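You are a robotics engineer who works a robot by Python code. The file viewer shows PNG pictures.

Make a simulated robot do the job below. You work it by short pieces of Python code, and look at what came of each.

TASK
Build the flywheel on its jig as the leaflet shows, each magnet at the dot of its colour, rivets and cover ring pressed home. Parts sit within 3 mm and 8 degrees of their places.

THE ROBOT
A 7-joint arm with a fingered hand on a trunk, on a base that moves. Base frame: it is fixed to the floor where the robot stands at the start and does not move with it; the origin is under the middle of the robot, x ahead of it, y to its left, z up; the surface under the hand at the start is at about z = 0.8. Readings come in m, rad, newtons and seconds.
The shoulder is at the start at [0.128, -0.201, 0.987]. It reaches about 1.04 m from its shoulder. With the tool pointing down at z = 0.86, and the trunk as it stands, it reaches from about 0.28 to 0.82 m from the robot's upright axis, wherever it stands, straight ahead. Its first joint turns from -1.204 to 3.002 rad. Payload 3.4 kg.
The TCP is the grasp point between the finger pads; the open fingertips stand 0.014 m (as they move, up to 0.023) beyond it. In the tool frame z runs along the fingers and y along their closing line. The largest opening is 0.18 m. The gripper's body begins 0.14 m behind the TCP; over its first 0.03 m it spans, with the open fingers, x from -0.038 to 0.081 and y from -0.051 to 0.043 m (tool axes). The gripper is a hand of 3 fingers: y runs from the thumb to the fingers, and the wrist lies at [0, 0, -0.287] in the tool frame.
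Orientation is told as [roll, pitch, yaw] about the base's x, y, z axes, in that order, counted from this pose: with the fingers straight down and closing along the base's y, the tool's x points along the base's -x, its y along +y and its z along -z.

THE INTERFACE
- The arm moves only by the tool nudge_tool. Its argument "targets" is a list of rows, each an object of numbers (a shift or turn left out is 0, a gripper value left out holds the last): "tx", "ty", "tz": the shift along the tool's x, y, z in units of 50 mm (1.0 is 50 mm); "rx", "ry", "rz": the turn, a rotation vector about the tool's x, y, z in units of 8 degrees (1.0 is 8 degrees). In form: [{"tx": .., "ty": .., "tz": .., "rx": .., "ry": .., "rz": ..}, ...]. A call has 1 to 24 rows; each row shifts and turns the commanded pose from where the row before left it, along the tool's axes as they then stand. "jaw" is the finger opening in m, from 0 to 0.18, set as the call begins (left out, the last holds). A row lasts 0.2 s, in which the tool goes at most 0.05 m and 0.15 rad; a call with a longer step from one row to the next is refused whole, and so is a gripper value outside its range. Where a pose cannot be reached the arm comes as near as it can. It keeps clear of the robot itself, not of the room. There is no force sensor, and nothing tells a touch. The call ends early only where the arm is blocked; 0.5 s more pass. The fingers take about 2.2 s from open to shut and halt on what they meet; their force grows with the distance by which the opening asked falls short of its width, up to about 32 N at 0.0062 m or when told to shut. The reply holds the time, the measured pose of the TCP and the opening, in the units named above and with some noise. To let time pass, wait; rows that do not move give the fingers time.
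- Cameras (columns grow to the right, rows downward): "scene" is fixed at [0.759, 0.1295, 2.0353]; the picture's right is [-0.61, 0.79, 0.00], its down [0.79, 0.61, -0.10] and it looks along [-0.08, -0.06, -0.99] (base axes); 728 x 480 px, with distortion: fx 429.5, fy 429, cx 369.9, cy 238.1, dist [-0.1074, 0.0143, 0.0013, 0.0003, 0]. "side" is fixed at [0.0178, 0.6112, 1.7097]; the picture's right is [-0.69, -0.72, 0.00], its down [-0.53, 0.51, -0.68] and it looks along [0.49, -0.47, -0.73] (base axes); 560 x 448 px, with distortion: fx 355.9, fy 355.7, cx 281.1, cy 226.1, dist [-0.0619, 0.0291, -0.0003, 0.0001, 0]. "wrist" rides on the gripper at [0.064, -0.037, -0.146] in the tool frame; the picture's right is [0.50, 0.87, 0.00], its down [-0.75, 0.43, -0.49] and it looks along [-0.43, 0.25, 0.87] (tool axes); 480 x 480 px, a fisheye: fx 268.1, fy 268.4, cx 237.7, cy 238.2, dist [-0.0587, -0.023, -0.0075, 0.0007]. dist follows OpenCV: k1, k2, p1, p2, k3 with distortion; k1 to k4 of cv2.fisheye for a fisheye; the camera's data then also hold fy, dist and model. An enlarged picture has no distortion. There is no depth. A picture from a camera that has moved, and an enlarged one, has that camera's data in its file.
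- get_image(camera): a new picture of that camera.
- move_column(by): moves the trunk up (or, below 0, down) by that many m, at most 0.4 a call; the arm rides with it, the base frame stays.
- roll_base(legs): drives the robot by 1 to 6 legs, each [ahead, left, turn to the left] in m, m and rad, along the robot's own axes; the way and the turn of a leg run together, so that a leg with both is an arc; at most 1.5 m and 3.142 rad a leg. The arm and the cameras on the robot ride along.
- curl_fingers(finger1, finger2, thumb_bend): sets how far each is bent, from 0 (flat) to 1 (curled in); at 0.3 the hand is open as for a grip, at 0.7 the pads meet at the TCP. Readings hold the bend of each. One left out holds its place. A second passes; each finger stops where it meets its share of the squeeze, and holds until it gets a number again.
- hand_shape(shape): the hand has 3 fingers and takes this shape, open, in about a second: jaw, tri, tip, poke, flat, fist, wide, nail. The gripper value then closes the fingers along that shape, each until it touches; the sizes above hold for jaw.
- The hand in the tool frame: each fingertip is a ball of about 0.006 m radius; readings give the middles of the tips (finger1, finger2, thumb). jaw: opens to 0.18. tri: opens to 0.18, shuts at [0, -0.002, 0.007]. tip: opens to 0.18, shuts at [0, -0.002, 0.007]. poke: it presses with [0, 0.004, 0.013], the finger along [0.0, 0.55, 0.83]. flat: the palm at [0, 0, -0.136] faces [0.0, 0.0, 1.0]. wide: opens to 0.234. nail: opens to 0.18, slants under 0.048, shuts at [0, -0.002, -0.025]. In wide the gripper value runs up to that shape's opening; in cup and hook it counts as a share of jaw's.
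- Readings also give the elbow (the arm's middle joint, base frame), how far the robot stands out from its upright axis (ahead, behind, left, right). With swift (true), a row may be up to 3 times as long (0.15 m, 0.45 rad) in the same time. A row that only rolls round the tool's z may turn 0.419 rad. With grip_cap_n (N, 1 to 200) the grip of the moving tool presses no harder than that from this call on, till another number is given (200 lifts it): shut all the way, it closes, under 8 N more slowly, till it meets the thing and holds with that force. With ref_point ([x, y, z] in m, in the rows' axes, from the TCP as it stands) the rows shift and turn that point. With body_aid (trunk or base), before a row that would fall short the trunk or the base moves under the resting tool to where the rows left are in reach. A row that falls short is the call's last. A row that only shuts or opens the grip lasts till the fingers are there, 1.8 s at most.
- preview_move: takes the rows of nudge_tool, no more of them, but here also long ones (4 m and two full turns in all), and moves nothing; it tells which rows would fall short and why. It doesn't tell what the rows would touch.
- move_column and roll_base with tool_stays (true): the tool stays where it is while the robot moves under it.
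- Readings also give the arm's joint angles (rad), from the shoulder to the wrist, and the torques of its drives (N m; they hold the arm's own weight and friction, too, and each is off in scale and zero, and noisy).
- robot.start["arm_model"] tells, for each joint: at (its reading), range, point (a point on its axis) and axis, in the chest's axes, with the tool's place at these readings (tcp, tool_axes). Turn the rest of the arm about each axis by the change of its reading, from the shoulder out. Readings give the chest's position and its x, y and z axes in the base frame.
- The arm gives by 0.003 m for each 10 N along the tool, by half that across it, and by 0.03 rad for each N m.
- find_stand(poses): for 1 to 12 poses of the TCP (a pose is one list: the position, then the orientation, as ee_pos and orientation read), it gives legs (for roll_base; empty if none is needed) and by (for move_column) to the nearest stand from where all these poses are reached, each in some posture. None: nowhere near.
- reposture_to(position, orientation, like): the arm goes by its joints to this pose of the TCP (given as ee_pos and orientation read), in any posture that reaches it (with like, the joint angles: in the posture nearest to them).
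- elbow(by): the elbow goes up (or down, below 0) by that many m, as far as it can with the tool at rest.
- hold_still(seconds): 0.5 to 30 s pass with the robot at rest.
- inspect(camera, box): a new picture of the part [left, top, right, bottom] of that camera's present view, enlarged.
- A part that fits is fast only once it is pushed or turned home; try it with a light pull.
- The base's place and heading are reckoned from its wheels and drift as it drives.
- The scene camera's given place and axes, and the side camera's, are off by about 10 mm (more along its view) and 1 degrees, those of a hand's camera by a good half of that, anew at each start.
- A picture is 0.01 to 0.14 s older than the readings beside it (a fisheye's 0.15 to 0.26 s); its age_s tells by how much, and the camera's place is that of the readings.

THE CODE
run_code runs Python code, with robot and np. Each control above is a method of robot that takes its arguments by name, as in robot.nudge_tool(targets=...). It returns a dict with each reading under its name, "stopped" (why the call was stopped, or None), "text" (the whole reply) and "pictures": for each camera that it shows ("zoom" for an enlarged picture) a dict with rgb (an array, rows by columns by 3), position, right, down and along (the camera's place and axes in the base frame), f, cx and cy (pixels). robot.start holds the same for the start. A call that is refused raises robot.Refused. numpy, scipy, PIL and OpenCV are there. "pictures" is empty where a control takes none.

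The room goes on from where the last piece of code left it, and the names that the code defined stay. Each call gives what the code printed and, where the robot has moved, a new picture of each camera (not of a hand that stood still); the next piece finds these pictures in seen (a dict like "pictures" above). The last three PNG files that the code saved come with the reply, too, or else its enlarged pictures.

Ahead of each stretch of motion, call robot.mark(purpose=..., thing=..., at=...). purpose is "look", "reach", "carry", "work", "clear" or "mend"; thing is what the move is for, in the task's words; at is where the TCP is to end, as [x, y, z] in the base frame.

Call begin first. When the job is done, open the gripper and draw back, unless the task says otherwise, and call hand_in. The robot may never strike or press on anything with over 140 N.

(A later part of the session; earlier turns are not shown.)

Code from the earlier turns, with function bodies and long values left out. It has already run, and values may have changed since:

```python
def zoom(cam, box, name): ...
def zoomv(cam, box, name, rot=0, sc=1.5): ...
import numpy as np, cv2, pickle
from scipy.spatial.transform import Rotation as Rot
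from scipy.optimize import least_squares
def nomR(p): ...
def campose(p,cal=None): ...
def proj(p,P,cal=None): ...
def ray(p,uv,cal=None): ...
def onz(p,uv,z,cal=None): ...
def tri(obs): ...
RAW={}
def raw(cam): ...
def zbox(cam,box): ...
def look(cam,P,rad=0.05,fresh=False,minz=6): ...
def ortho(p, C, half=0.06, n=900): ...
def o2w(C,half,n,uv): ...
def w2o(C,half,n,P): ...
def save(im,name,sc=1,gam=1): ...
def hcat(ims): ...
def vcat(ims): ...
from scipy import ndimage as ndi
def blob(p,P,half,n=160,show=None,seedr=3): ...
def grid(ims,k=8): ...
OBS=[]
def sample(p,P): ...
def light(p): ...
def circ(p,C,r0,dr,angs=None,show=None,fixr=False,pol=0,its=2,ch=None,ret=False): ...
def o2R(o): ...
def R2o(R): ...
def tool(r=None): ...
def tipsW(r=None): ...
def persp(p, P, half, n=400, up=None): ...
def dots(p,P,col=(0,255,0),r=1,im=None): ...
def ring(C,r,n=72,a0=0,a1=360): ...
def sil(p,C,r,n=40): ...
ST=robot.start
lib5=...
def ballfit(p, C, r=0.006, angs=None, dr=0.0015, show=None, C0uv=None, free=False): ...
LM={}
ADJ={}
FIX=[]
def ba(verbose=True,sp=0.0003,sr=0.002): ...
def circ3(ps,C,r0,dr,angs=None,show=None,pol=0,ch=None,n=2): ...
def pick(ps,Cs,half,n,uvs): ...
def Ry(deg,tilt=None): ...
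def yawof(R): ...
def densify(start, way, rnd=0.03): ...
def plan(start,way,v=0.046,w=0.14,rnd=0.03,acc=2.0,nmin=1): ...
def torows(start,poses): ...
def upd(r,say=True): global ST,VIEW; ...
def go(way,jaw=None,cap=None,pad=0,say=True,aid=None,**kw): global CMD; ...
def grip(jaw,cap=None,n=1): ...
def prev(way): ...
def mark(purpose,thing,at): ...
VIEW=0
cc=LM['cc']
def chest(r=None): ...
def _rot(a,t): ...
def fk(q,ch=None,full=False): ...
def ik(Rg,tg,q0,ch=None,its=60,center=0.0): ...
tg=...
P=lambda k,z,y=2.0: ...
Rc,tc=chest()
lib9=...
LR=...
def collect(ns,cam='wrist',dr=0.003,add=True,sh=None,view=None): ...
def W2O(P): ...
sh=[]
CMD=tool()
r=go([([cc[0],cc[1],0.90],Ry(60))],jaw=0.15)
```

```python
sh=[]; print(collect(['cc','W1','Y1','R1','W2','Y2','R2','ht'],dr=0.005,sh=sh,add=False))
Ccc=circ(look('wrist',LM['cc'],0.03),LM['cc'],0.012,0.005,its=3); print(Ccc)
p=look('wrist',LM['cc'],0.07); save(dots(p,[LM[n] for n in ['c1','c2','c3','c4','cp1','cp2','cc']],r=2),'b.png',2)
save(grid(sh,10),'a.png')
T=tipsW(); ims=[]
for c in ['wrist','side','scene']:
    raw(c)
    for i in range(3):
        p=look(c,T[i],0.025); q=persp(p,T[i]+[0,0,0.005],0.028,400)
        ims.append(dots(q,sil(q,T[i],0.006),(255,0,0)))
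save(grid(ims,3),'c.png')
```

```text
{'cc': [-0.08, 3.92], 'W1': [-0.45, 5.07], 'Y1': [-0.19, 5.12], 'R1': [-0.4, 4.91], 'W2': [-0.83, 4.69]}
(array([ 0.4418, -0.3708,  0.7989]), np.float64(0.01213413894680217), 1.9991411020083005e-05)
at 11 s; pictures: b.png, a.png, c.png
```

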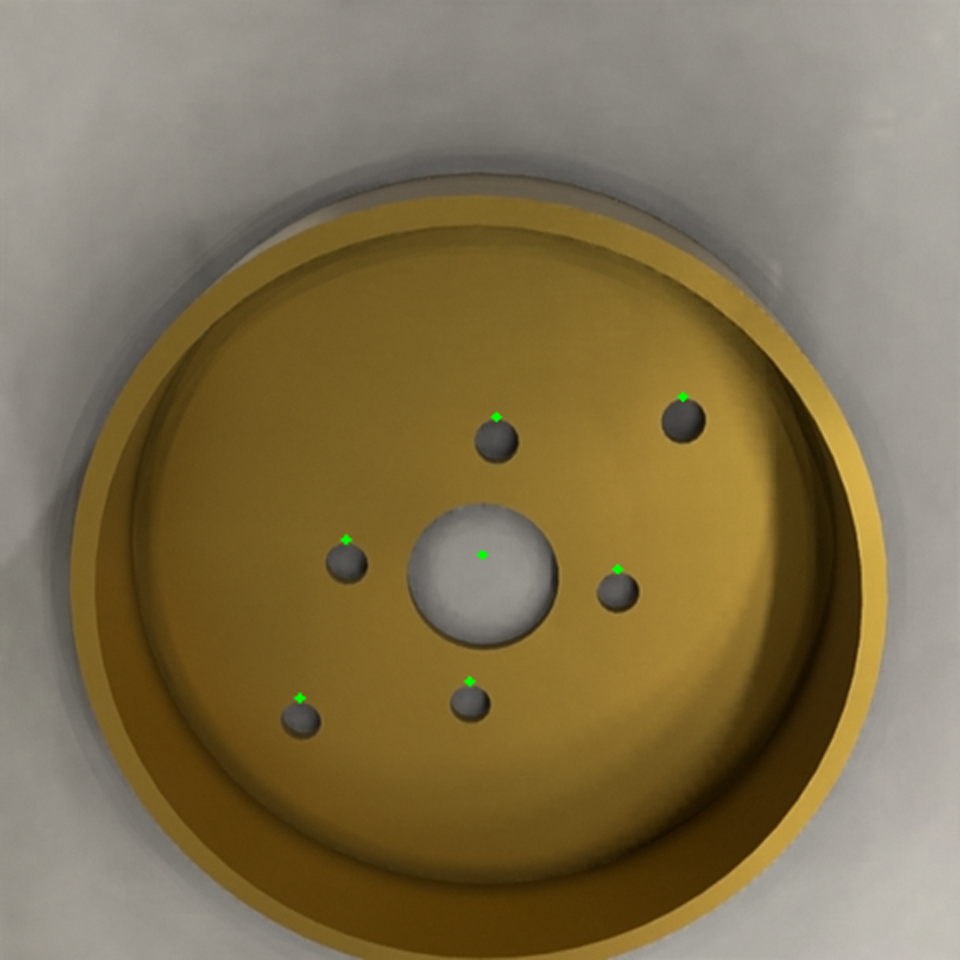

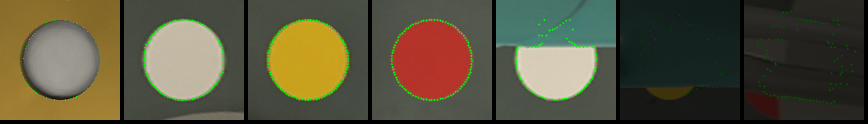

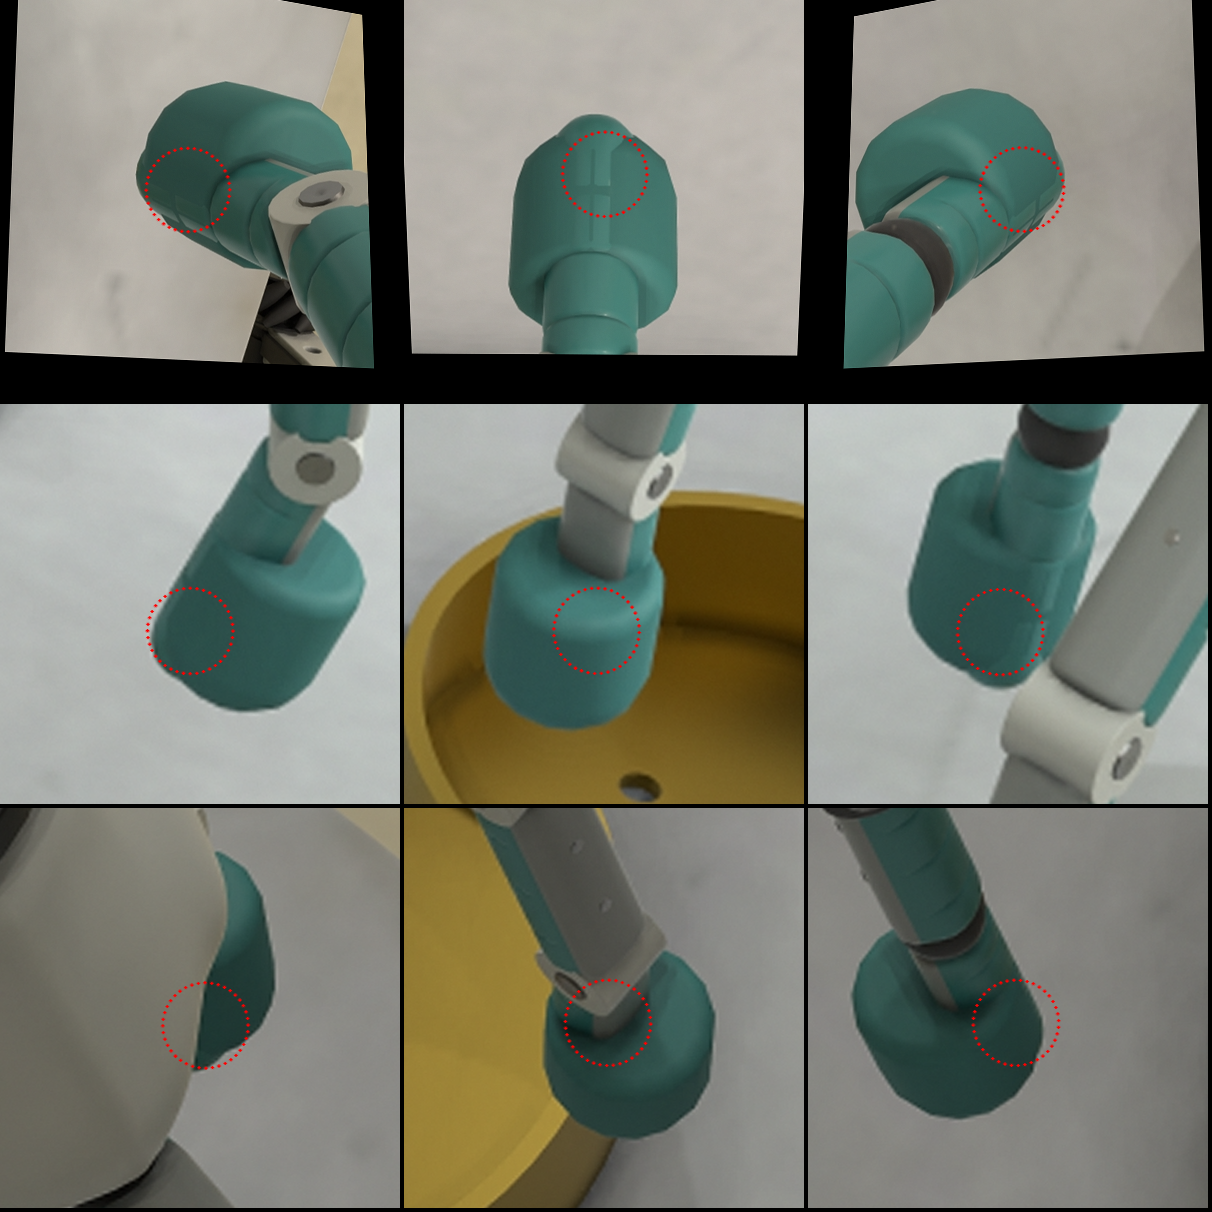

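```python
src=open('lib9.py').read() if False else lib9
lib9=lib9.replace("sh=None,view=None):","sh=None,view=None,off=(0,0,0),frmin=0.7):").replace("P=W2O(LM[n]) if cam=='wrist' else LM[n]","P=(W2O(LM[n]) if cam=='wrist' else LM[n])+np.array(off)").replace("fr>0.62","fr>frmin").replace("(C-P)[:2]*1000","(C-P+np.array(off))[:2]*1000")
open('lib9.py','w').write(lib9); exec(lib9)
lib5=lib5.replace("ra=np.hstack([a[:,:3]/sr,(a[:,3:]-np.cross(a[:,:3],lev))/sp]).ravel()","ra=(np.hstack([a[:,:3]/sr,(a[:,3:]-np.cross(a[:,:3],lev))/sp])/np.array([LOOSE.get(v,[1]*6) for v in views])).ravel()").replace("sp=0.0003","sp=0.0007").replace("LM={}; ADJ={}; FIX=[]; LEVEL=[]","")
open('lib5.py','w').write(lib5); exec(lib5)
LOOSE={0:[1,1,2,4,4,1]}
sh=[]; print(collect(list(LR),off=(0,0.0042,0),dr=0.002,sh=sh)); 
def tipsN(w=None):
    w=ST['gripper_width'] if w is None else w
    r=w/2+0.006; return np.array([[r*.866,r*.5,0.007],[-r*.866,r*.5,0.007],[0,-r,0.007]])
R,t=tool(); Tn=tipsN(0.15)@R.T+t
p=look('wrist',Tn[1],0.02); s2=[]
uv,X,rr=ballfit(p,Tn[1],angs=np.arange(45,136,3),C0uv=[199.5-18,199.5-24],show=s2); print(X-Tn[1])
FIX.append((Tn[1],light(p),uv,0.0006/0.21*p['f']))
R_,t_=tool(robot.start); f=FIX[0]; FIX[0]=(tipsN(0.18)[1]@R_.T+t_,f[1],f[2],0.0006/0.22*f[1]['f'])
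ba()
for n in LM: print(n,LM[n])
save(vcat([grid(sh,10),s2[0]]),'a.png')
```

```text
{'W1': [-0.46, 5.1], 'Y1': [-0.19, 5.13], 'R1': [-0.38, 4.94], 'c1': [0.11, 3.99], 'c2': [-0.03, 3.79], 'c3': [-0.2, 3.95], 'c4': [-0.07, 4.1], 'cp1': [0.09, 4.2], 'cp2': [-0.27, 3.72], 'cc': [-0.06, 3.95], 'h1': [0.87, 2.67], 'h4': [0.67, 2.57], 'k1': [-1.27, 4.16], 'k4': [-0.86, 4.87]}
[ 0.0006 -0.0017 -0.0018]
rms 0.2 fix [[-0.5, -2.6], [0.6, 1.7]]
scene [-0.0023  0.0023 -0.009  -0.0001 -0.0003  0.0245] sd [0.0024 0.0021 0.0041 0.0029 0.0033 0.0041]
side [ 0.0001 -0.0015 -0.0028  0.0015  0.0042  0.0113] sd [0.0015 0.0029 0.0032 0.0046 0.0021 0.0046]
wrist [ 0.0014 -0.01    0.0006  0.0069 -0.0016 -0.0065] sd [0.0015 0.0025 0.0037 0.0009 0.0008 0.0019]
worst [('Y1', 'side', 0, [0.8, 0.4]), ('W1', 'side', 0, [0.7, 0.5]), ('k4', 'side', 0, [-0.7, -0.0]), ('k1', 'side', 0, [-0.1, -0.6])]
W1 [0.5687 0.0069 0.8142] sd [0.0015 0.0013 0.0017]
view 0 [-0.0016  0.0004  0.0005 -0.0003  0.0008 -0.0002]
view 3 [ 0.0006 -0.0005  0.0003 -0.      0.      0.0005]
view 4 [ 0.0006  0.0001 -0.0009  0.     -0.0002 -0.0002]
R1 [ 0.4918 -0.0997  0.8142]
R2 [0.5071 0.0513 0.8142]
W1 [0.5687 0.0069 0.8142]
W2 [ 0.4302 -0.0553  0.8142]
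Y1 [ 0.561  -0.0686  0.8142]
Y2 [0.4379 0.0202 0.8142]
c1 [ 0.4626 -0.3742  0.8048]
c2 [ 0.4388 -0.393   0.8047]
c3 [ 0.42   -0.3692  0.8048]
c4 [ 0.4437 -0.3504  0.8048]
cc [ 0.4413 -0.3717  0.8047]
cp1 [ 0.4718 -0.3475  0.8048]
cp2 [ 0.4108 -0.3959  0.8047]
h1 [ 0.5036 -0.5356  0.8057]
h4 [ 0.4741 -0.5426  0.8057]
ht [ 0.4924 -0.5538  0.8277]
k1 [0.6359 0.331  0.8209]
k4 [0.6223 0.1969 0.821 ]
at 11 s; pictures: a.png
```

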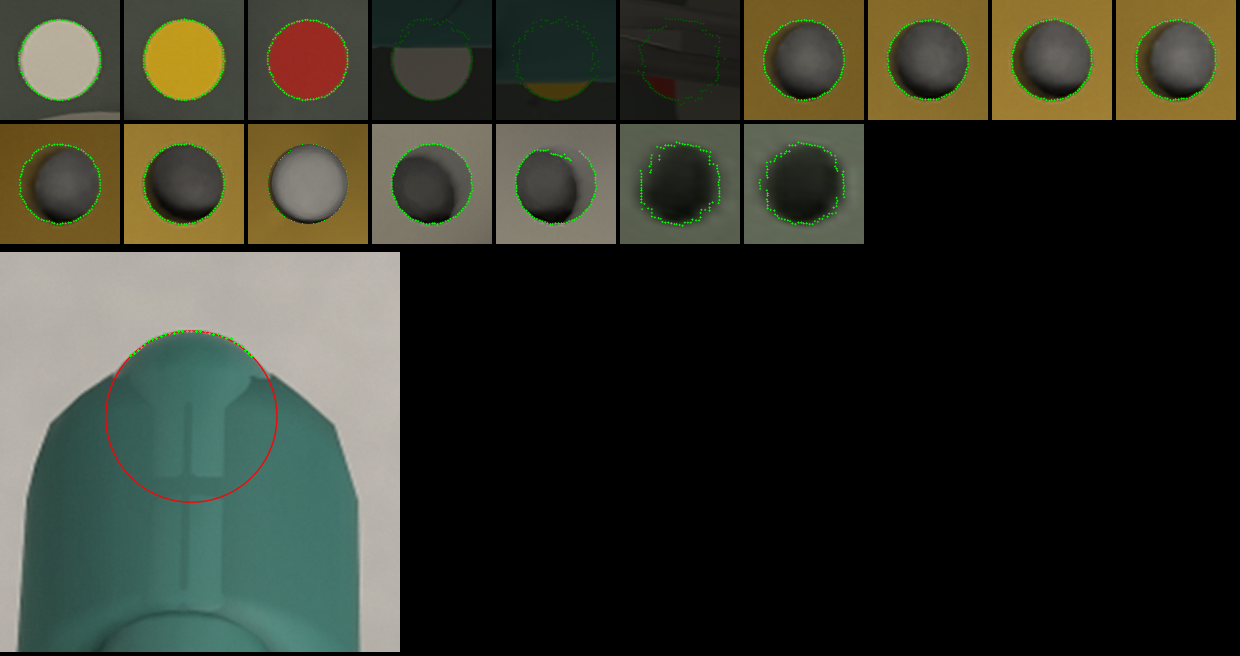

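```python
lib10=r'''
def rebias(vis=False,k=1.0):
    global BP,BR
    R,t=tool()
    if vis and VIEW in ADJ:
        R,t=toolv()
    BP=BP+k*((t-CMD[1])-BP); BR=BR+k*(Rot.from_matrix(R@CMD[0].T).as_rotvec()-BR)
def toolv(view=None):
    # tool pose refined by the wrist picture
    a=ADJ[VIEW if view is None else view]; R,t=tool(); p=RAW['wrist'] if 'wrist' in RAW else raw('wrist')
    c=np.array(p['position']); M=Rot.from_rotvec(a[:3]).as_matrix()
    return M@R,c+a[3:]+M@(t-c)
def mv(way,**kw):
    B=Rot.from_rotvec(-BR).as_matrix()
    return go([(np.array(w[0],float)-BP,B@w[1],*w[2:]) for w in way],**kw)
'''
open('lib10.py','w').write(lib10); exec(lib10)
BP=np.zeros(3);BR=np.zeros(3); rebias(); print(BP,BR)
cc=LM['cc']
r=mv([([cc[0],cc[1],0.827],Ry(60),0.6)],jaw=0.135)
sh=[]; print(collect(list(LR),dr=0.0025,sh=sh)); 
FIX[:]=[(f[0],f[1],f[2],f[3]*2) for f in FIX]
ba(); print(LM['cc'])
save(grid(sh,10),'a.png')
```

```text
[-0.0026  0.0003  0.0028] [-0.0032 -0.0016 -0.0032]
t=12.1 pos [ 0.4413 -0.3709  0.8272] yaw 60.27 | err mm [-2.5  1.1  3. ] mrad [ 1.5 -5.4  1.6] w 0.1346 stop None
   q [2.115, 1.815, -1.927, 2.082, -1.641, 1.646, 0.801] tips [[64.1, 37.4, 7.2], [-64.1, 36.9, 7.7], [-0.4, -73.7, 8.0]] bend [0.4, 0.4, 0.4]
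{'Y1': [-2.36, -3.17], 'R1': [-1.56, -2.86], 'c1': [-0.61, -0.26], 'c2': [-0.36, -0.15], 'c3': [-0.24, -0.4], 'c4': [-0.5, -0.51], 'cp2': [-0.1, -0.19], 'cc': [-0.42, -0.34]}
rms 0.2 fix [[-0.4, -1.3], [0.1, 0.8]]
scene [-0.0024  0.0023 -0.0093  0.0006  0.0003  0.0213] sd [0.0024 0.0021 0.0041 0.003  0.0032 0.0037]
side [-0.0001 -0.0018 -0.0029  0.0012  0.0049  0.0075] sd [0.0015 0.0029 0.0032 0.0045 0.0022 0.004 ]
wrist [ 0.001  -0.0103  0.001   0.0072 -0.002  -0.0075] sd [0.0014 0.0024 0.0037 0.001  0.0009 0.0019]
worst [('Y1', 'side', 0, [0.8, 0.5]), ('W1', 'side', 0, [0.7, 0.6]), ('k4', 'side', 0, [-0.7, -0.0]), ('k1', 'side', 0, [-0.1, -0.6])]
W1 [0.5685 0.0078 0.8136] sd [0.0015 0.0012 0.0018]
view 0 [-0.0016  0.0005  0.0013 -0.0002  0.0009 -0.0002]
view 3 [ 0.0007 -0.0004  0.0011  0.0001  0.0001  0.0004]
view 4 [ 0.0005  0.0004 -0.0001 -0.0001 -0.0001 -0.0007]
view 5 [ 0.0003 -0.0004 -0.0016 -0.     -0.0003  0.0006]
[ 0.4408 -0.372   0.8041]
at 12 s; pictures: scene, wrist, side, a.png
```

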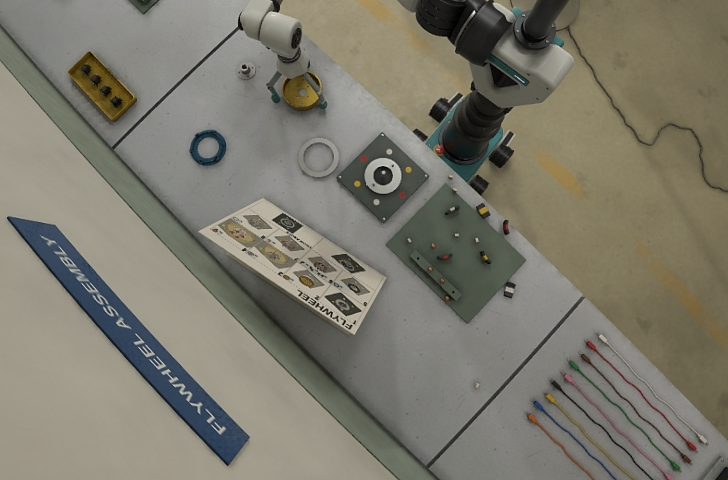

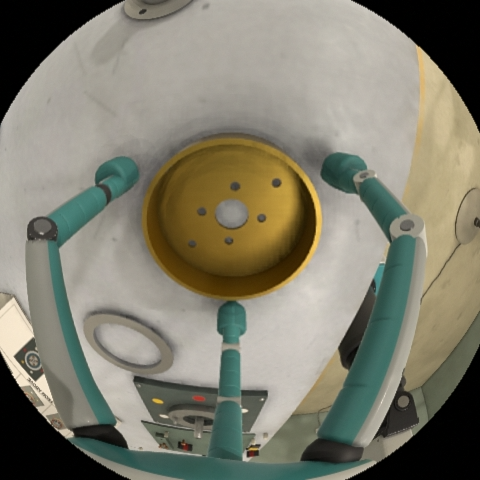

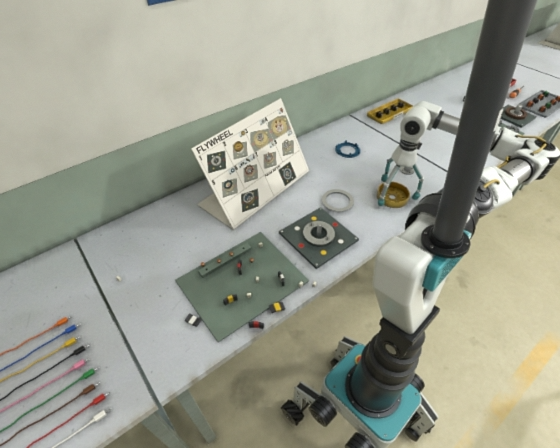

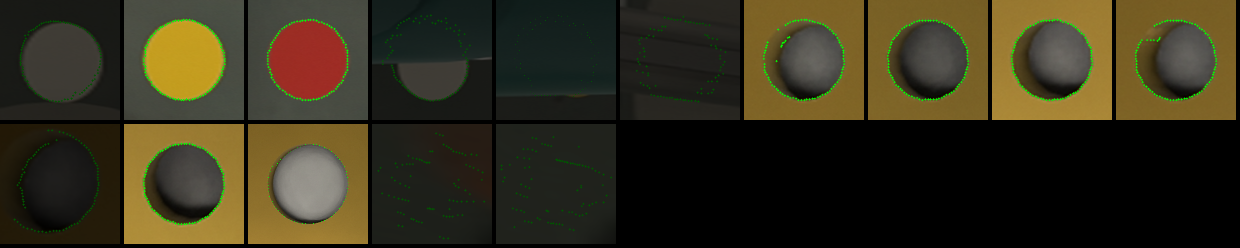

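```python
CUP0={n:LM[n].copy() for n in ['c1','c2','c3','c4','cp1','cp2','cc']}
r=grip(0.10,cap=20); print(r['text'])
sh=[]; print(collect(list(CUP0)+['R1','Y1'],dr=0.0025,sh=sh,add=False)); 
T=tipsW(); ims=[]
for c in ['side','scene']:
    p=look(c,T.mean(0),0.09); q=persp(p,T.mean(0)+[0,0,0.01],0.09,700,up=[0,0,1])
    ims.append(dots(q,np.vstack([sil(q,T[i],0.006) for i in range(3)]),(255,0,0)))
save(hcat(ims),'a.png')
```

```text
t=13.4 pos [ 0.4418 -0.372   0.8262] yaw 60.28 | err mm [-2. -0.  2.] mrad [ 0.7 -2.7  1.6] w 0.1081 stop None
   q [2.115, 1.812, -1.927, 2.079, -1.639, 1.646, 0.801] tips [[54.0, 31.9, 7.5], [-53.4, 31.4, 6.7], [0.1, -58.4, 7.6]] bend [0.45, 0.45, 0.48]
clock: 13.4
ee_pos: [0.4418, -0.372, 0.8262]
orientation: [0.001, -0.004, 1.052]
gripper_width: 0.1081
shape: jaw
bend: [0.45, 0.45, 0.48]
fingertips: [[0.054, 0.0319, 0.0075], [-0.0534, 0.0314, 0.0067], [0.0001, -0.0584, 0.0076]]
joint angles: [2.115, 1.812, -1.927, 2.079, -1.639, 1.646, 0.801]
joint torques: [4.61, -8.18, 9.14, 1.03, 1.09, 0.45, 0.12]
elbow: [0.1083, -0.498, 1.0963]
joints allow a turn about the tool's z of: [2.094, -3.665]
trunk travel left (down, up): [-0.236, 0.307]
robot x, y, heading: [0.096, 0.0862, 0.003]
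stands out: [0.423, 0.264, 0.259, 0.656]
chest position: [0.1446, 0.0767, 1.1305]
chest axes: [[0.9897, 0.0024, -0.1429], [-0.0015, 1.0, 0.0063], [0.1429, -0.006, 0.9897]]
{'c1': [0.22, -1.72], 'c2': [0.02, -1.46], 'c3': [0.29, -1.29], 'c4': [0.47, -1.52], 'cp2': [0.0, -1.17], 'cc': [0.26, -1.51], 'R1': [1.03, -2.19], 'Y1': [1.03, -2.2]}
at 13 s; pictures: scene, wrist, side, a.png
```

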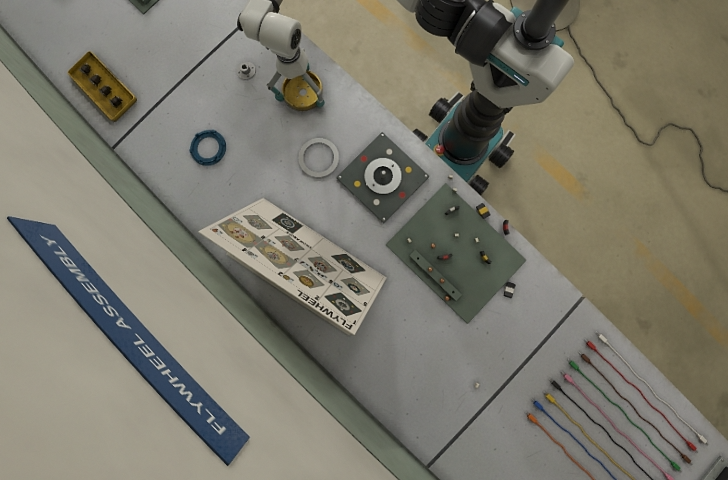

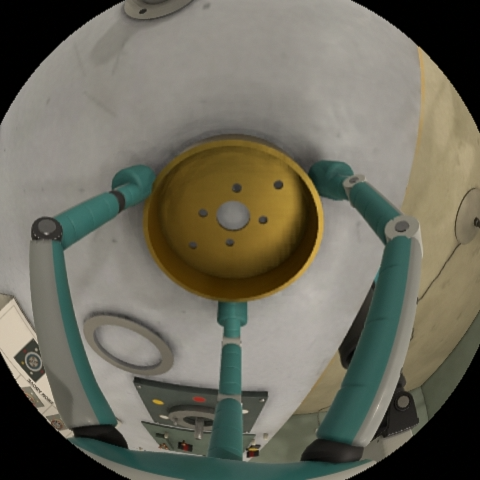

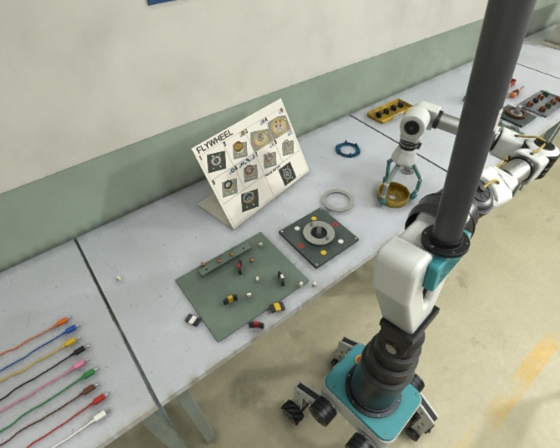

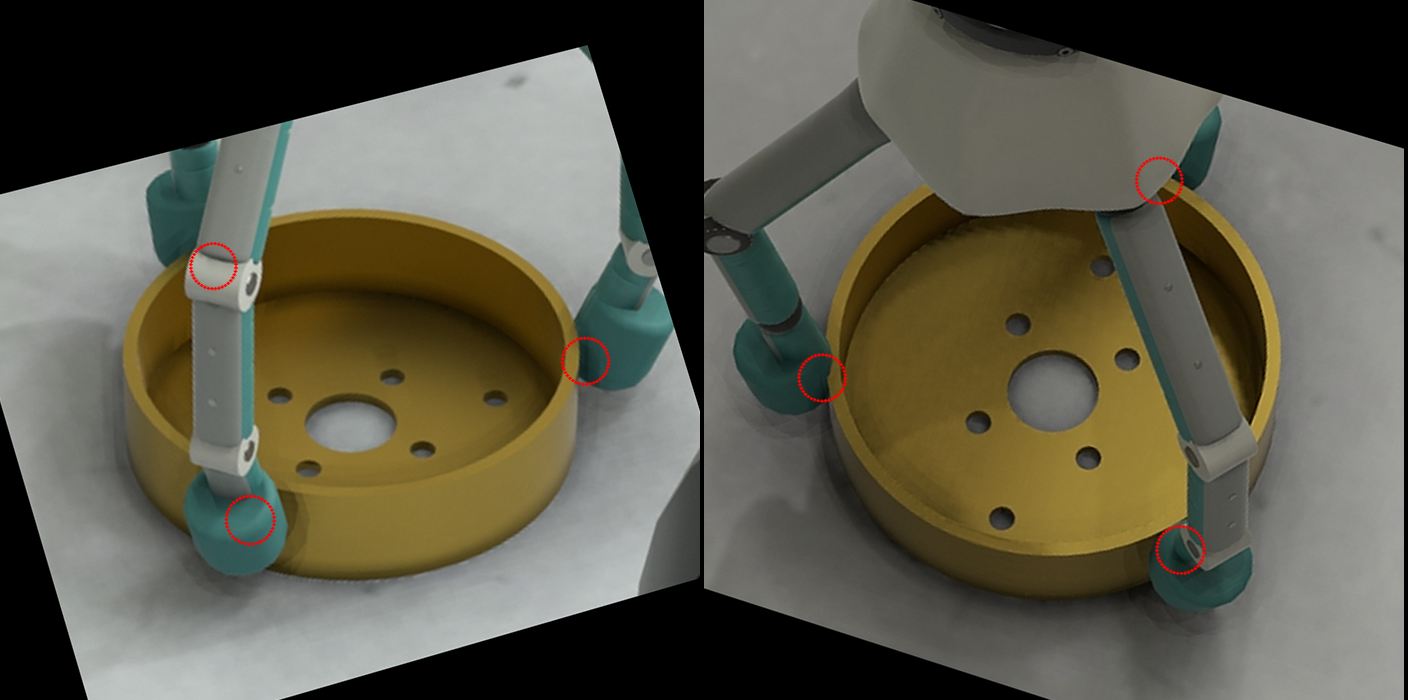

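```python
lib11=r'''
def mcirc(c,r,n=48,a0=0,a1=360,pol=0):
    a=np.radians(np.linspace(a0,a1,n,endpoint=(a1-a0)<360)); U=np.stack([np.cos(a),np.sin(a),0*a],1)
    return np.hstack([np.asarray(c,float)+r*U,np.stack([-U[:,1],U[:,0],0*a],1),np.full((n,1),pol)])
def mline(a,b,n=8,pol=0):
    a=np.array(a,float);b=np.array(b,float); s=((np.arange(n)+0.5)/n)[:,None]; t=(b-a)/np.linalg.norm(b-a)
    return np.hstack([a+(b-a)*s,np.tile(t,(n,1)),np.full((n,1),pol)])
def img32(p):
    if '_f' not in p: p['_f']=p['rgb'].astype(np.float32)
    return p['_f']
def fitmodel(views,R,t,ranges=(0.003,0.0015,0.0007,0.0005),prior=(0.02,0.02,0.05,0.003,0.003,0.003),show=None,thr=1.5,half=None,sig=0.00012):
    # views: list of (picture, model rows [xyz, tangent, pol]) ; returns R,t,sd
    R0_,t0_=R.copy(),np.array(t,float); x=np.zeros(6); prior=np.array(prior,float)
    def pose(x): return Rot.from_rotvec(x[:3]).as_matrix()@R0_,t0_+x[3:]
    for dr in ranges:
        R,t=pose(x); D=[]
        for p,M in views:
            M=M(R,t,p) if callable(M) else M
            P=M[:,:3]@R.T+t; T=M[:,3:6]@R.T; uv=proj(p,P); tg=proj(p,P+1e-4*T)-uv; tg/=np.linalg.norm(tg,axis=1,keepdims=True)+1e-12; n=np.stack([tg[:,1],-tg[:,0]],1)
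            Rc,pc_=campose(p); k=p['f']/((P-pc_)@Rc[:,2]); H,W=p['rgb'].shape[:2]
            s=np.linspace(-1,1,41); L=np.maximum(dr*k,2.5); Q=(uv[:,None,:]+n[:,None,:]*(s[None,:]*L[:,None])[...,None]).astype(np.float32)
            v=0
            for o in (-1.0,0,1.0):
                Qo=(Q+o*tg[:,None,:]).astype(np.float32); v=v+cv2.remap(img32(p),Qo[...,0],Qo[...,1],cv2.INTER_CUBIC,borderMode=cv2.BORDER_REPLICATE)/3
            g=ndi.gaussian_filter1d(v,max(1.0,0.7*20/np.median(L)),axis=1,order=1,mode='nearest')*(20/L)[:,None,None]
            m=np.linalg.norm(g,axis=-1); pol=M[:,6]; m=np.where((pol[:,None]*g.sum(-1)<0),0,m)
            mw=m*np.exp(-0.5*(s/0.9)**2); mw[:,0]=0; mw[:,-1]=0; j=np.clip(mw.argmax(1),1,39); i=np.arange(len(j))
            l,c,r=m[i,j-1],m[i,j],m[i,j+1]; den=l-2*c+r; off=np.clip(np.where(den<-1e-9,0.5*(l-r)/np.where(den<-1e-9,den,-1),0),-1,1)
            E=uv+n*((s[j]+off*0.05)*L)[:,None]
            ok=(c>thr)&(j>1)&(j<39)&(uv[:,0]>3)&(uv[:,0]<W-4)&(uv[:,1]>3)&(uv[:,1]<H-4)
            D.append((p,M[ok,:3],E[ok],n[ok],k[ok],M))
        def res(x):
            R,t=pose(x); out=[((proj(p,X@R.T+t)-E)*n).sum(1)/k/np.maximum(sig,0.35/k) for p,X,E,n,k,M in D]
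            r=np.concatenate(out); c=max(1.0,dr/0.0008); return np.concatenate([np.sign(r)*c*np.sqrt(np.log1p((r/c)**2)),x/prior])
        o=least_squares(res,x,x_scale=[.01,.01,.01,.001,.001,.001]); x=o.x
    R,t=pose(x); sd=np.sqrt(np.diag(np.linalg.inv(o.jac.T@o.jac)))
    if show is not None:
        for p,X,E,n,k,M in D:
            P=M[:,:3]@R.T+t; c=(P.max(0)+P.min(0))/2; h=half or np.linalg.norm(P-c,axis=1).max()*1.15
            q=persp(p,c,h,600); im=dots(q,P,(255,0,0),r=1)
            show.append(im)
    inl=np.mean(np.abs(res(x)[:-6])<0.9)
    return R,t,sd,inl
def ypr(R):
    z=R[:,2]; return 'yaw %.2f tilt(x,y) %.2f %.2f'%(np.degrees(np.arctan2(R[1,0]-R[0,1],R[0,0]+R[1,1])),np.degrees(z[0]),np.degrees(z[1]))
def Rz(d): return Rot.from_euler('z',d,degrees=True).as_matrix()
def jig():
    ns=['W1','Y1','R1','W2','Y2','R2']; J=np.mean([LM[n] for n in ns],0)
    a=[(np.degrees(np.arctan2(*(LM[n]-J)[1::-1]))-(30-60*i)+180)%360-180 for i,n in enumerate(ns)]
    return J,float(np.mean(a)),float(np.mean([np.linalg.norm(LM[n]-J) for n in ns]))
'''
open('lib11.py','w').write(lib11); exec(lib11)
J,JY,JR=jig(); print(J,JY,JR)
d=CUP0['cp1']-CUP0['cp2']; cy=np.degrees(np.arctan2(d[1],d[0])); print(cy,np.linalg.norm(d)/2,[np.linalg.norm(CUP0[n]-CUP0['cc']) for n in ['c1','c2','c3','c4']])
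rebias(k=0.5)
mark('carry','flywheel cup',[J[0],J[1],0.851])
y=60+JY-cy
r=mv([([cc[0],cc[1]+0.005,0.875],Ry(60),0.7),([J[0]-0.01,J[1]-0.08,0.915],Ry(y+6)),([J[0],J[1],0.90],Ry(y),0.7)],rnd=0.04)
sh=[]; print(collect(['W1','Y1','R1','W2','Y2','R2','k1','k4','h1','h4'],dr=0.004,sh=sh)); save(grid(sh,10),'a.png')
```

```text
[ 0.4991 -0.0234  0.8136] -5.787834415246176 0.07612204067222111
38.4003725922466 0.03904245461978704 [np.float64(0.021529351934821108), np.float64(0.021522340498192218), np.float64(0.02150992174678616), np.float64(0.02151684018509908)]
t=16.9 pos [ 0.4986 -0.0218  0.901 ] yaw 15.81 | err mm [-2.8  1.8  3.4] mrad [-0.4  2.2 -0.8] w 0.1078 stop None
   q [2.07, 0.791, -1.824, 2.143, -1.353, 1.449, 2.604] tips [[54.0, 31.9, 7.5], [-52.9, 31.8, 6.5], [0.1, -58.4, 7.6]] bend [0.45, 0.45, 0.48]
{'R1': [0.48, -1.69], 'W2': [0.35, -1.55], 'k1': [1.03, -0.58], 'k4': [0.91, -1.01]}
at 17 s; pictures: scene, wrist, side, a.png
```

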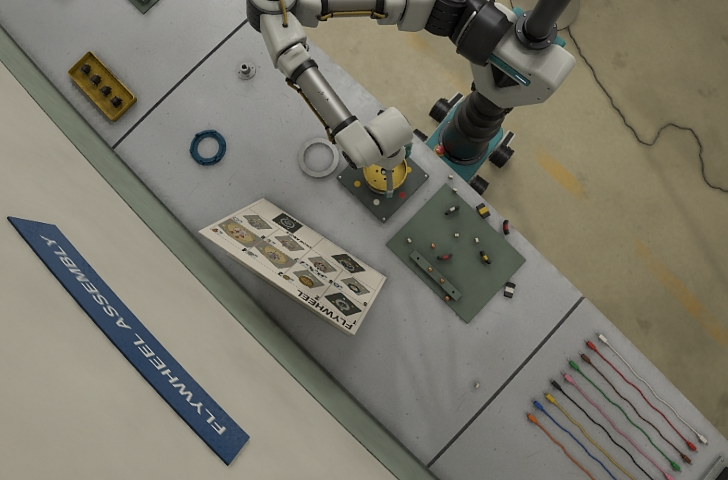

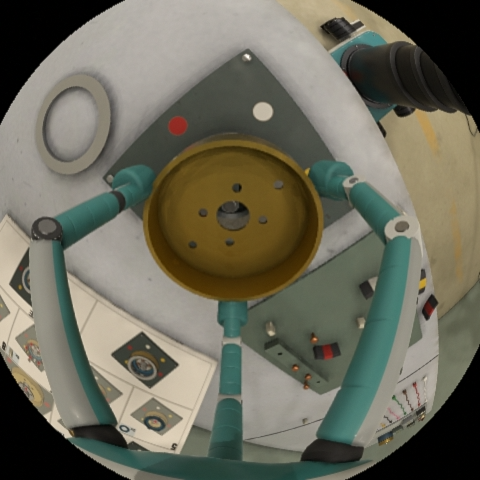

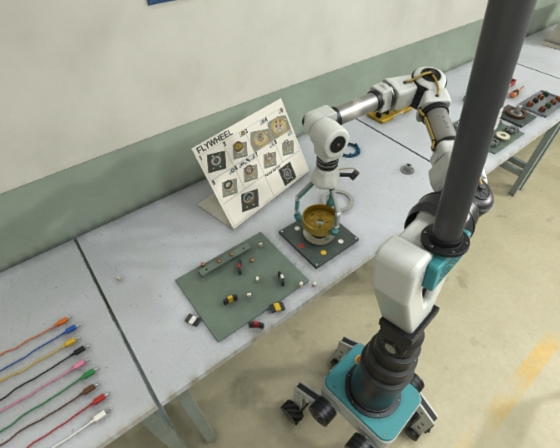

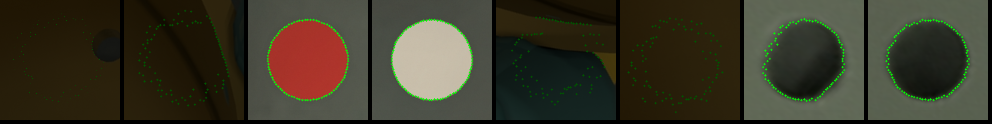

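```python
ba(False)
def cupM():
    L=[mcirc([0,0,0],0.012,40),mcirc([0,0,0.0324],0.0546,90),mcirc([0,0,0.0324],0.058,90)]
    for s in (1,-1): L.append(mcirc([s*0.03904,0,0],0.0033,16))
    for a in (45,135,225,315): L.append(mcirc(0.02152*np.array([np.cos(np.radians(a)),np.sin(np.radians(a)),0]),0.0033,16))
    return np.vstack(L)
def wl(P,rad):
    p=look('wrist',P,rad)
    if VIEW in ADJ: p['adj']=ADJ[VIEW]
    return p
J,JY,JR=jig(); R,t=tool(); t0=t+[0.0,-0.0005,-0.0225]
pw=wl(t0,0.062); ps_=look('scene',t0+[0,0,0.015],0.07); pd=look('side',t0+[0,0,0.015],0.07)
sh=[]; M=cupM()
Rc_,tc_,sd,inl=fitmodel([(pw,M),(ps_,M),(pd,M)],Rz(JY),t0,show=sh)
print(tc_,ypr(Rc_),sd,inl,'J',J,JY)
save(hcat(sh),'a.png',gam=0.7)
for v in [[(pw,M)],[(ps_,M),(pd,M)]]:
    a=fitmodel(v,Rc_,tc_,ranges=(0.001,0.0005)); print(a[1],ypr(a[0]),a[2],a[3])
```

```text
[ 0.4979 -0.0215  0.8785] yaw -6.69 tilt(x,y) 2.36 2.29 [0.0006 0.0006 0.0008 0.     0.     0.    ] 0.3528550512445095 J [ 0.4995 -0.0242  0.814 ] -5.8867681915524726
[ 0.4985 -0.0212  0.8776] yaw -7.08 tilt(x,y) 0.68 1.68 [0.0013 0.0013 0.0009 0.     0.     0.0001] 0.5964125560538116
[ 0.4975 -0.0211  0.8784] yaw -7.24 tilt(x,y) 2.86 1.77 [0.0006 0.0006 0.001  0.     0.     0.    ] 0.42516268980477223
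at 17 s; pictures: a.png
```

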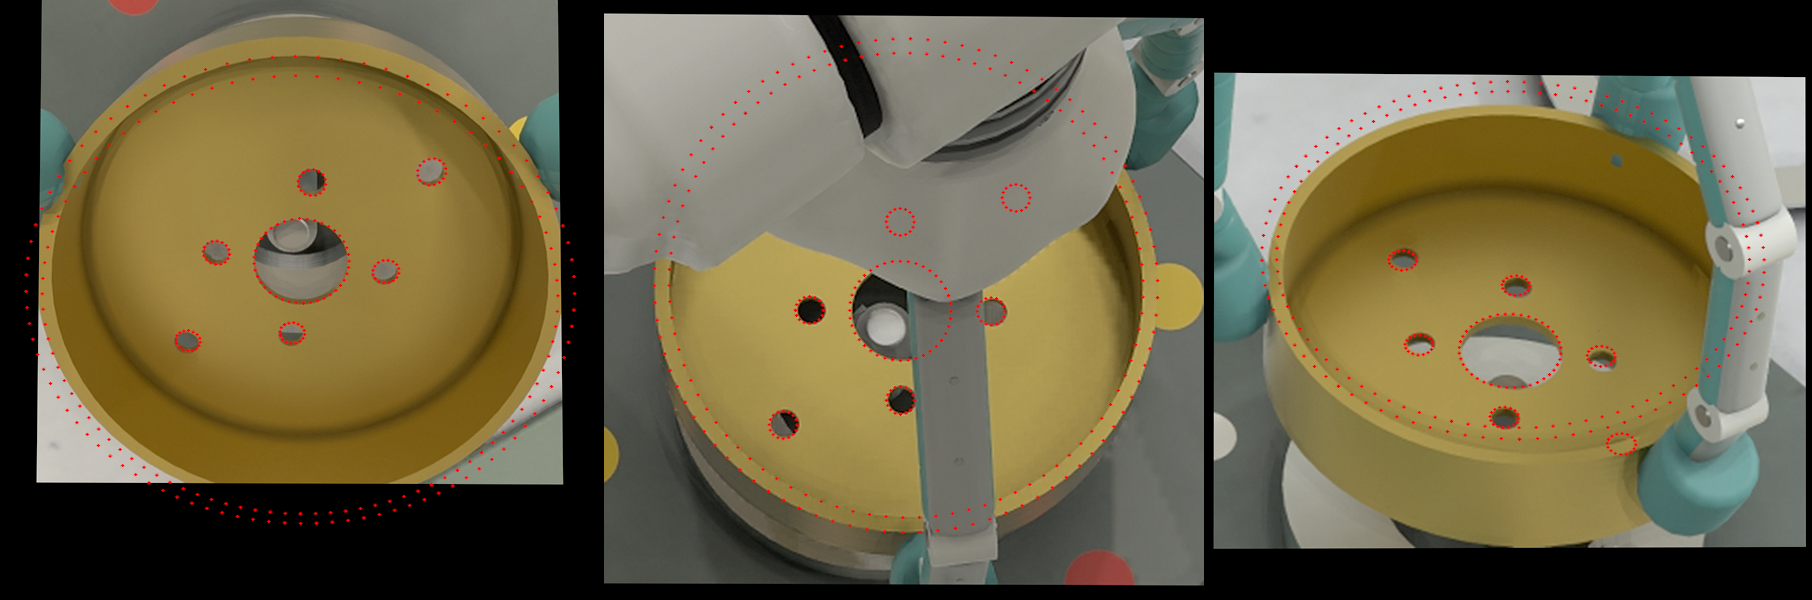

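```python
MH=np.vstack([M[:40],M[220:]])
Rc_,tc_,sd,inl=fitmodel([(pw,MH),(ps_,MH),(pd,MH)],Rz(-7),tc_,ranges=(0.0015,0.0007,0.0005))
print(tc_,ypr(Rc_),sd,inl)
for v in [[(pw,MH)],[(ps_,MH),(pd,MH)]]:
    a=fitmodel(v,Rc_,tc_,ranges=(0.001,0.0005)); print(a[1],ypr(a[0]),a[2],a[3])
print(circ3([pw,pd,ps_],tc_+[0,0,0.026],0.055,0.0015,pol=1))
sh=[]
save(hcat([ortho(p,tc_+[0,0,0.026],0.065,650) for p in (pw,ps_,pd)]),'a.png')
```

```text
[ 0.4976 -0.0214  0.8782] yaw -6.79 tilt(x,y) 0.27 0.14 [0.0021 0.0013 0.0009 0.     0.     0.    ] 0.3502824858757062
[ 0.4985 -0.0212  0.8775] yaw -7.08 tilt(x,y) 0.21 0.39 [0.0034 0.0029 0.0011 0.0001 0.0001 0.0002] 0.9779411764705882
[ 0.4974 -0.0214  0.8784] yaw -6.96 tilt(x,y) 0.50 0.16 [0.002  0.0014 0.0011 0.     0.     0.    ] 0.6108597285067874
(array([ 0.4979, -0.0212,  0.9031]), array([0.0547, 0.0549, 0.0549]), array([0.0005, 0.0004, 0.0003]), array([0.0001, 0.0001, 0.0001]))
at 17 s; pictures: a.png
```

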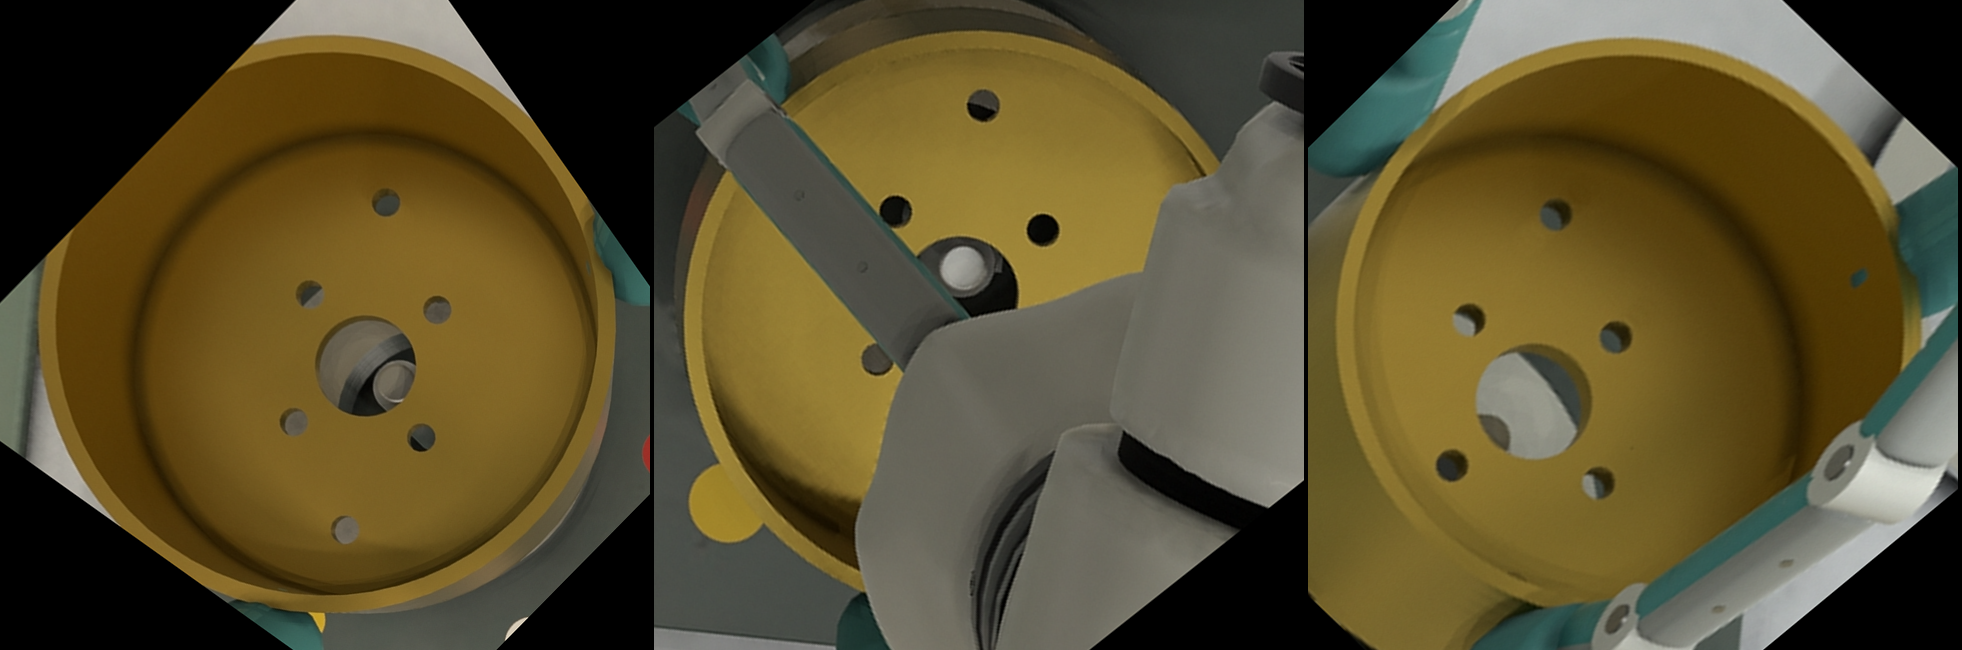

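```python
lib12=r'''
def addholes(tag,pts,r,pics,ch=None,pol=0,dr=0.0012,sh=None,level=None):
    ns=[]
    for i,P in enumerate(pts):
        n='%s%d@%d'%(tag,i,VIEW); got=[]
        for p in pics:
            s=[]; C,rr,e,E,res=circ(p,P,r,dr,ch=ch,pol=pol,its=2,show=s,ret=True)
            D=np.linalg.norm(P-p['position']); fr=np.mean(np.abs(res)<max(0.00012,0.5*D/p['f']))
            ok=fr>0.8 and abs(rr-r)<0.0002
            if sh is not None: sh.append(cv2.resize(s[0],(120,120))//(1 if ok else 3))
            if ok:
                l=light(p); l.pop('adj',None); got.append((n,l,proj(p,C),max(0.4,0.00008*p['f']/D),VIEW))
        if len(got)>1: OBS.extend(got); LM[n]=np.array(P); ns.append(n)
    return ns
'''
open('lib12.py','w').write(lib12); exec(lib12)
CH=np.array([[0.03904,0,0],[-0.03904,0,0]]+[0.02152*np.array([np.cos(np.radians(a)),np.sin(np.radians(a)),0]) for a in (45,135,225,315)])
sh=[]; print(addholes('cup',CH@Rc_.T+tc_,0.0033,[pw,ps_,pd],sh=sh)); save(grid(sh,9),'a.png')
ba(); pw['adj']=ADJ[VIEW]
def cupM():
    L=[mcirc([0,0,0],0.012,40),mcirc([0,0,0.0251],0.0548,90),mcirc([0,0,0.0251],0.0581,90)]
    for c in CH: L.append(mcirc(c,0.0033,16))
    return np.vstack(L)
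M=cupM(); sh=[]
for v in [[(pw,M)],[(ps_,M),(pd,M)],[(pw,M),(ps_,M),(pd,M)]]:
    a=fitmodel(v,Rc_,tc_,ranges=(0.001,0.0005),show=sh if len(v)==3 else None); print(a[1],ypr(a[0]),a[2],a[3])
Rc_,tc_=a[:2]; J,JY,JR=jig(); print(J,JY,JR,toolv()[1]); save(hcat(sh),'b.png',gam=0.7)
```

```text
['cup0@7', 'cup2@7', 'cup3@7', 'cup5@7']
rms 0.29 fix [[-0.2, -1.3], [0.3, 0.9]]
scene [-0.0024  0.005  -0.007  -0.0042  0.0001  0.0238] sd [0.0024 0.0018 0.003  0.0024 0.003  0.003 ]
side [-0.0021  0.0001 -0.0017 -0.0008  0.0013  0.0111] sd [0.0013 0.0021 0.0023 0.0034 0.002  0.0032]
wrist [-0.     -0.0126  0.0023  0.0075 -0.002  -0.0065] sd [0.0013 0.0019 0.0027 0.0008 0.0009 0.0019]
worst [('Y1', 'side', 0, [1.3, 0.1]), ('W1', 'side', 0, [1.0, 0.3]), ('cup3@7', 'wrist', 7, [0.4, -0.7]), ('R1', 'wrist', 7, [-0.7, 0.4])]
W1 [0.5693 0.0067 0.8139] sd [0.0011 0.001  0.0017]
view 3 [ 0.0018  0.0005  0.001   0.0002 -0.0006  0.0003]
view 4 [-0.0005  0.0006 -0.0003  0.      0.     -0.0004]
view 5 [-0.0004  0.0002 -0.0018  0.0002 -0.0001  0.0011]
view 7 [-0.001  -0.0038  0.0002 -0.0008  0.0008 -0.0006]
[ 0.4983 -0.0214  0.8776] yaw -7.12 tilt(x,y) -0.17 0.36 [0.0011 0.0011 0.0008 0.     0.     0.0001] 0.7985347985347986
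[ 0.4981 -0.0214  0.8783] yaw -7.15 tilt(x,y) 0.63 0.52 [0.0005 0.0007 0.0009 0.     0.     0.    ] 0.5127701375245579
[ 0.4981 -0.0215  0.8781] yaw -6.95 tilt(x,y) 0.35 0.46 [0.0004 0.0005 0.0006 0.     0.     0.    ] 0.5269922879177378
[ 0.5    -0.0243  0.8139] -5.91177119844166 0.07591527088454657 [ 0.4983 -0.0211  0.9006]
at 17 s; pictures: a.png, b.png
```

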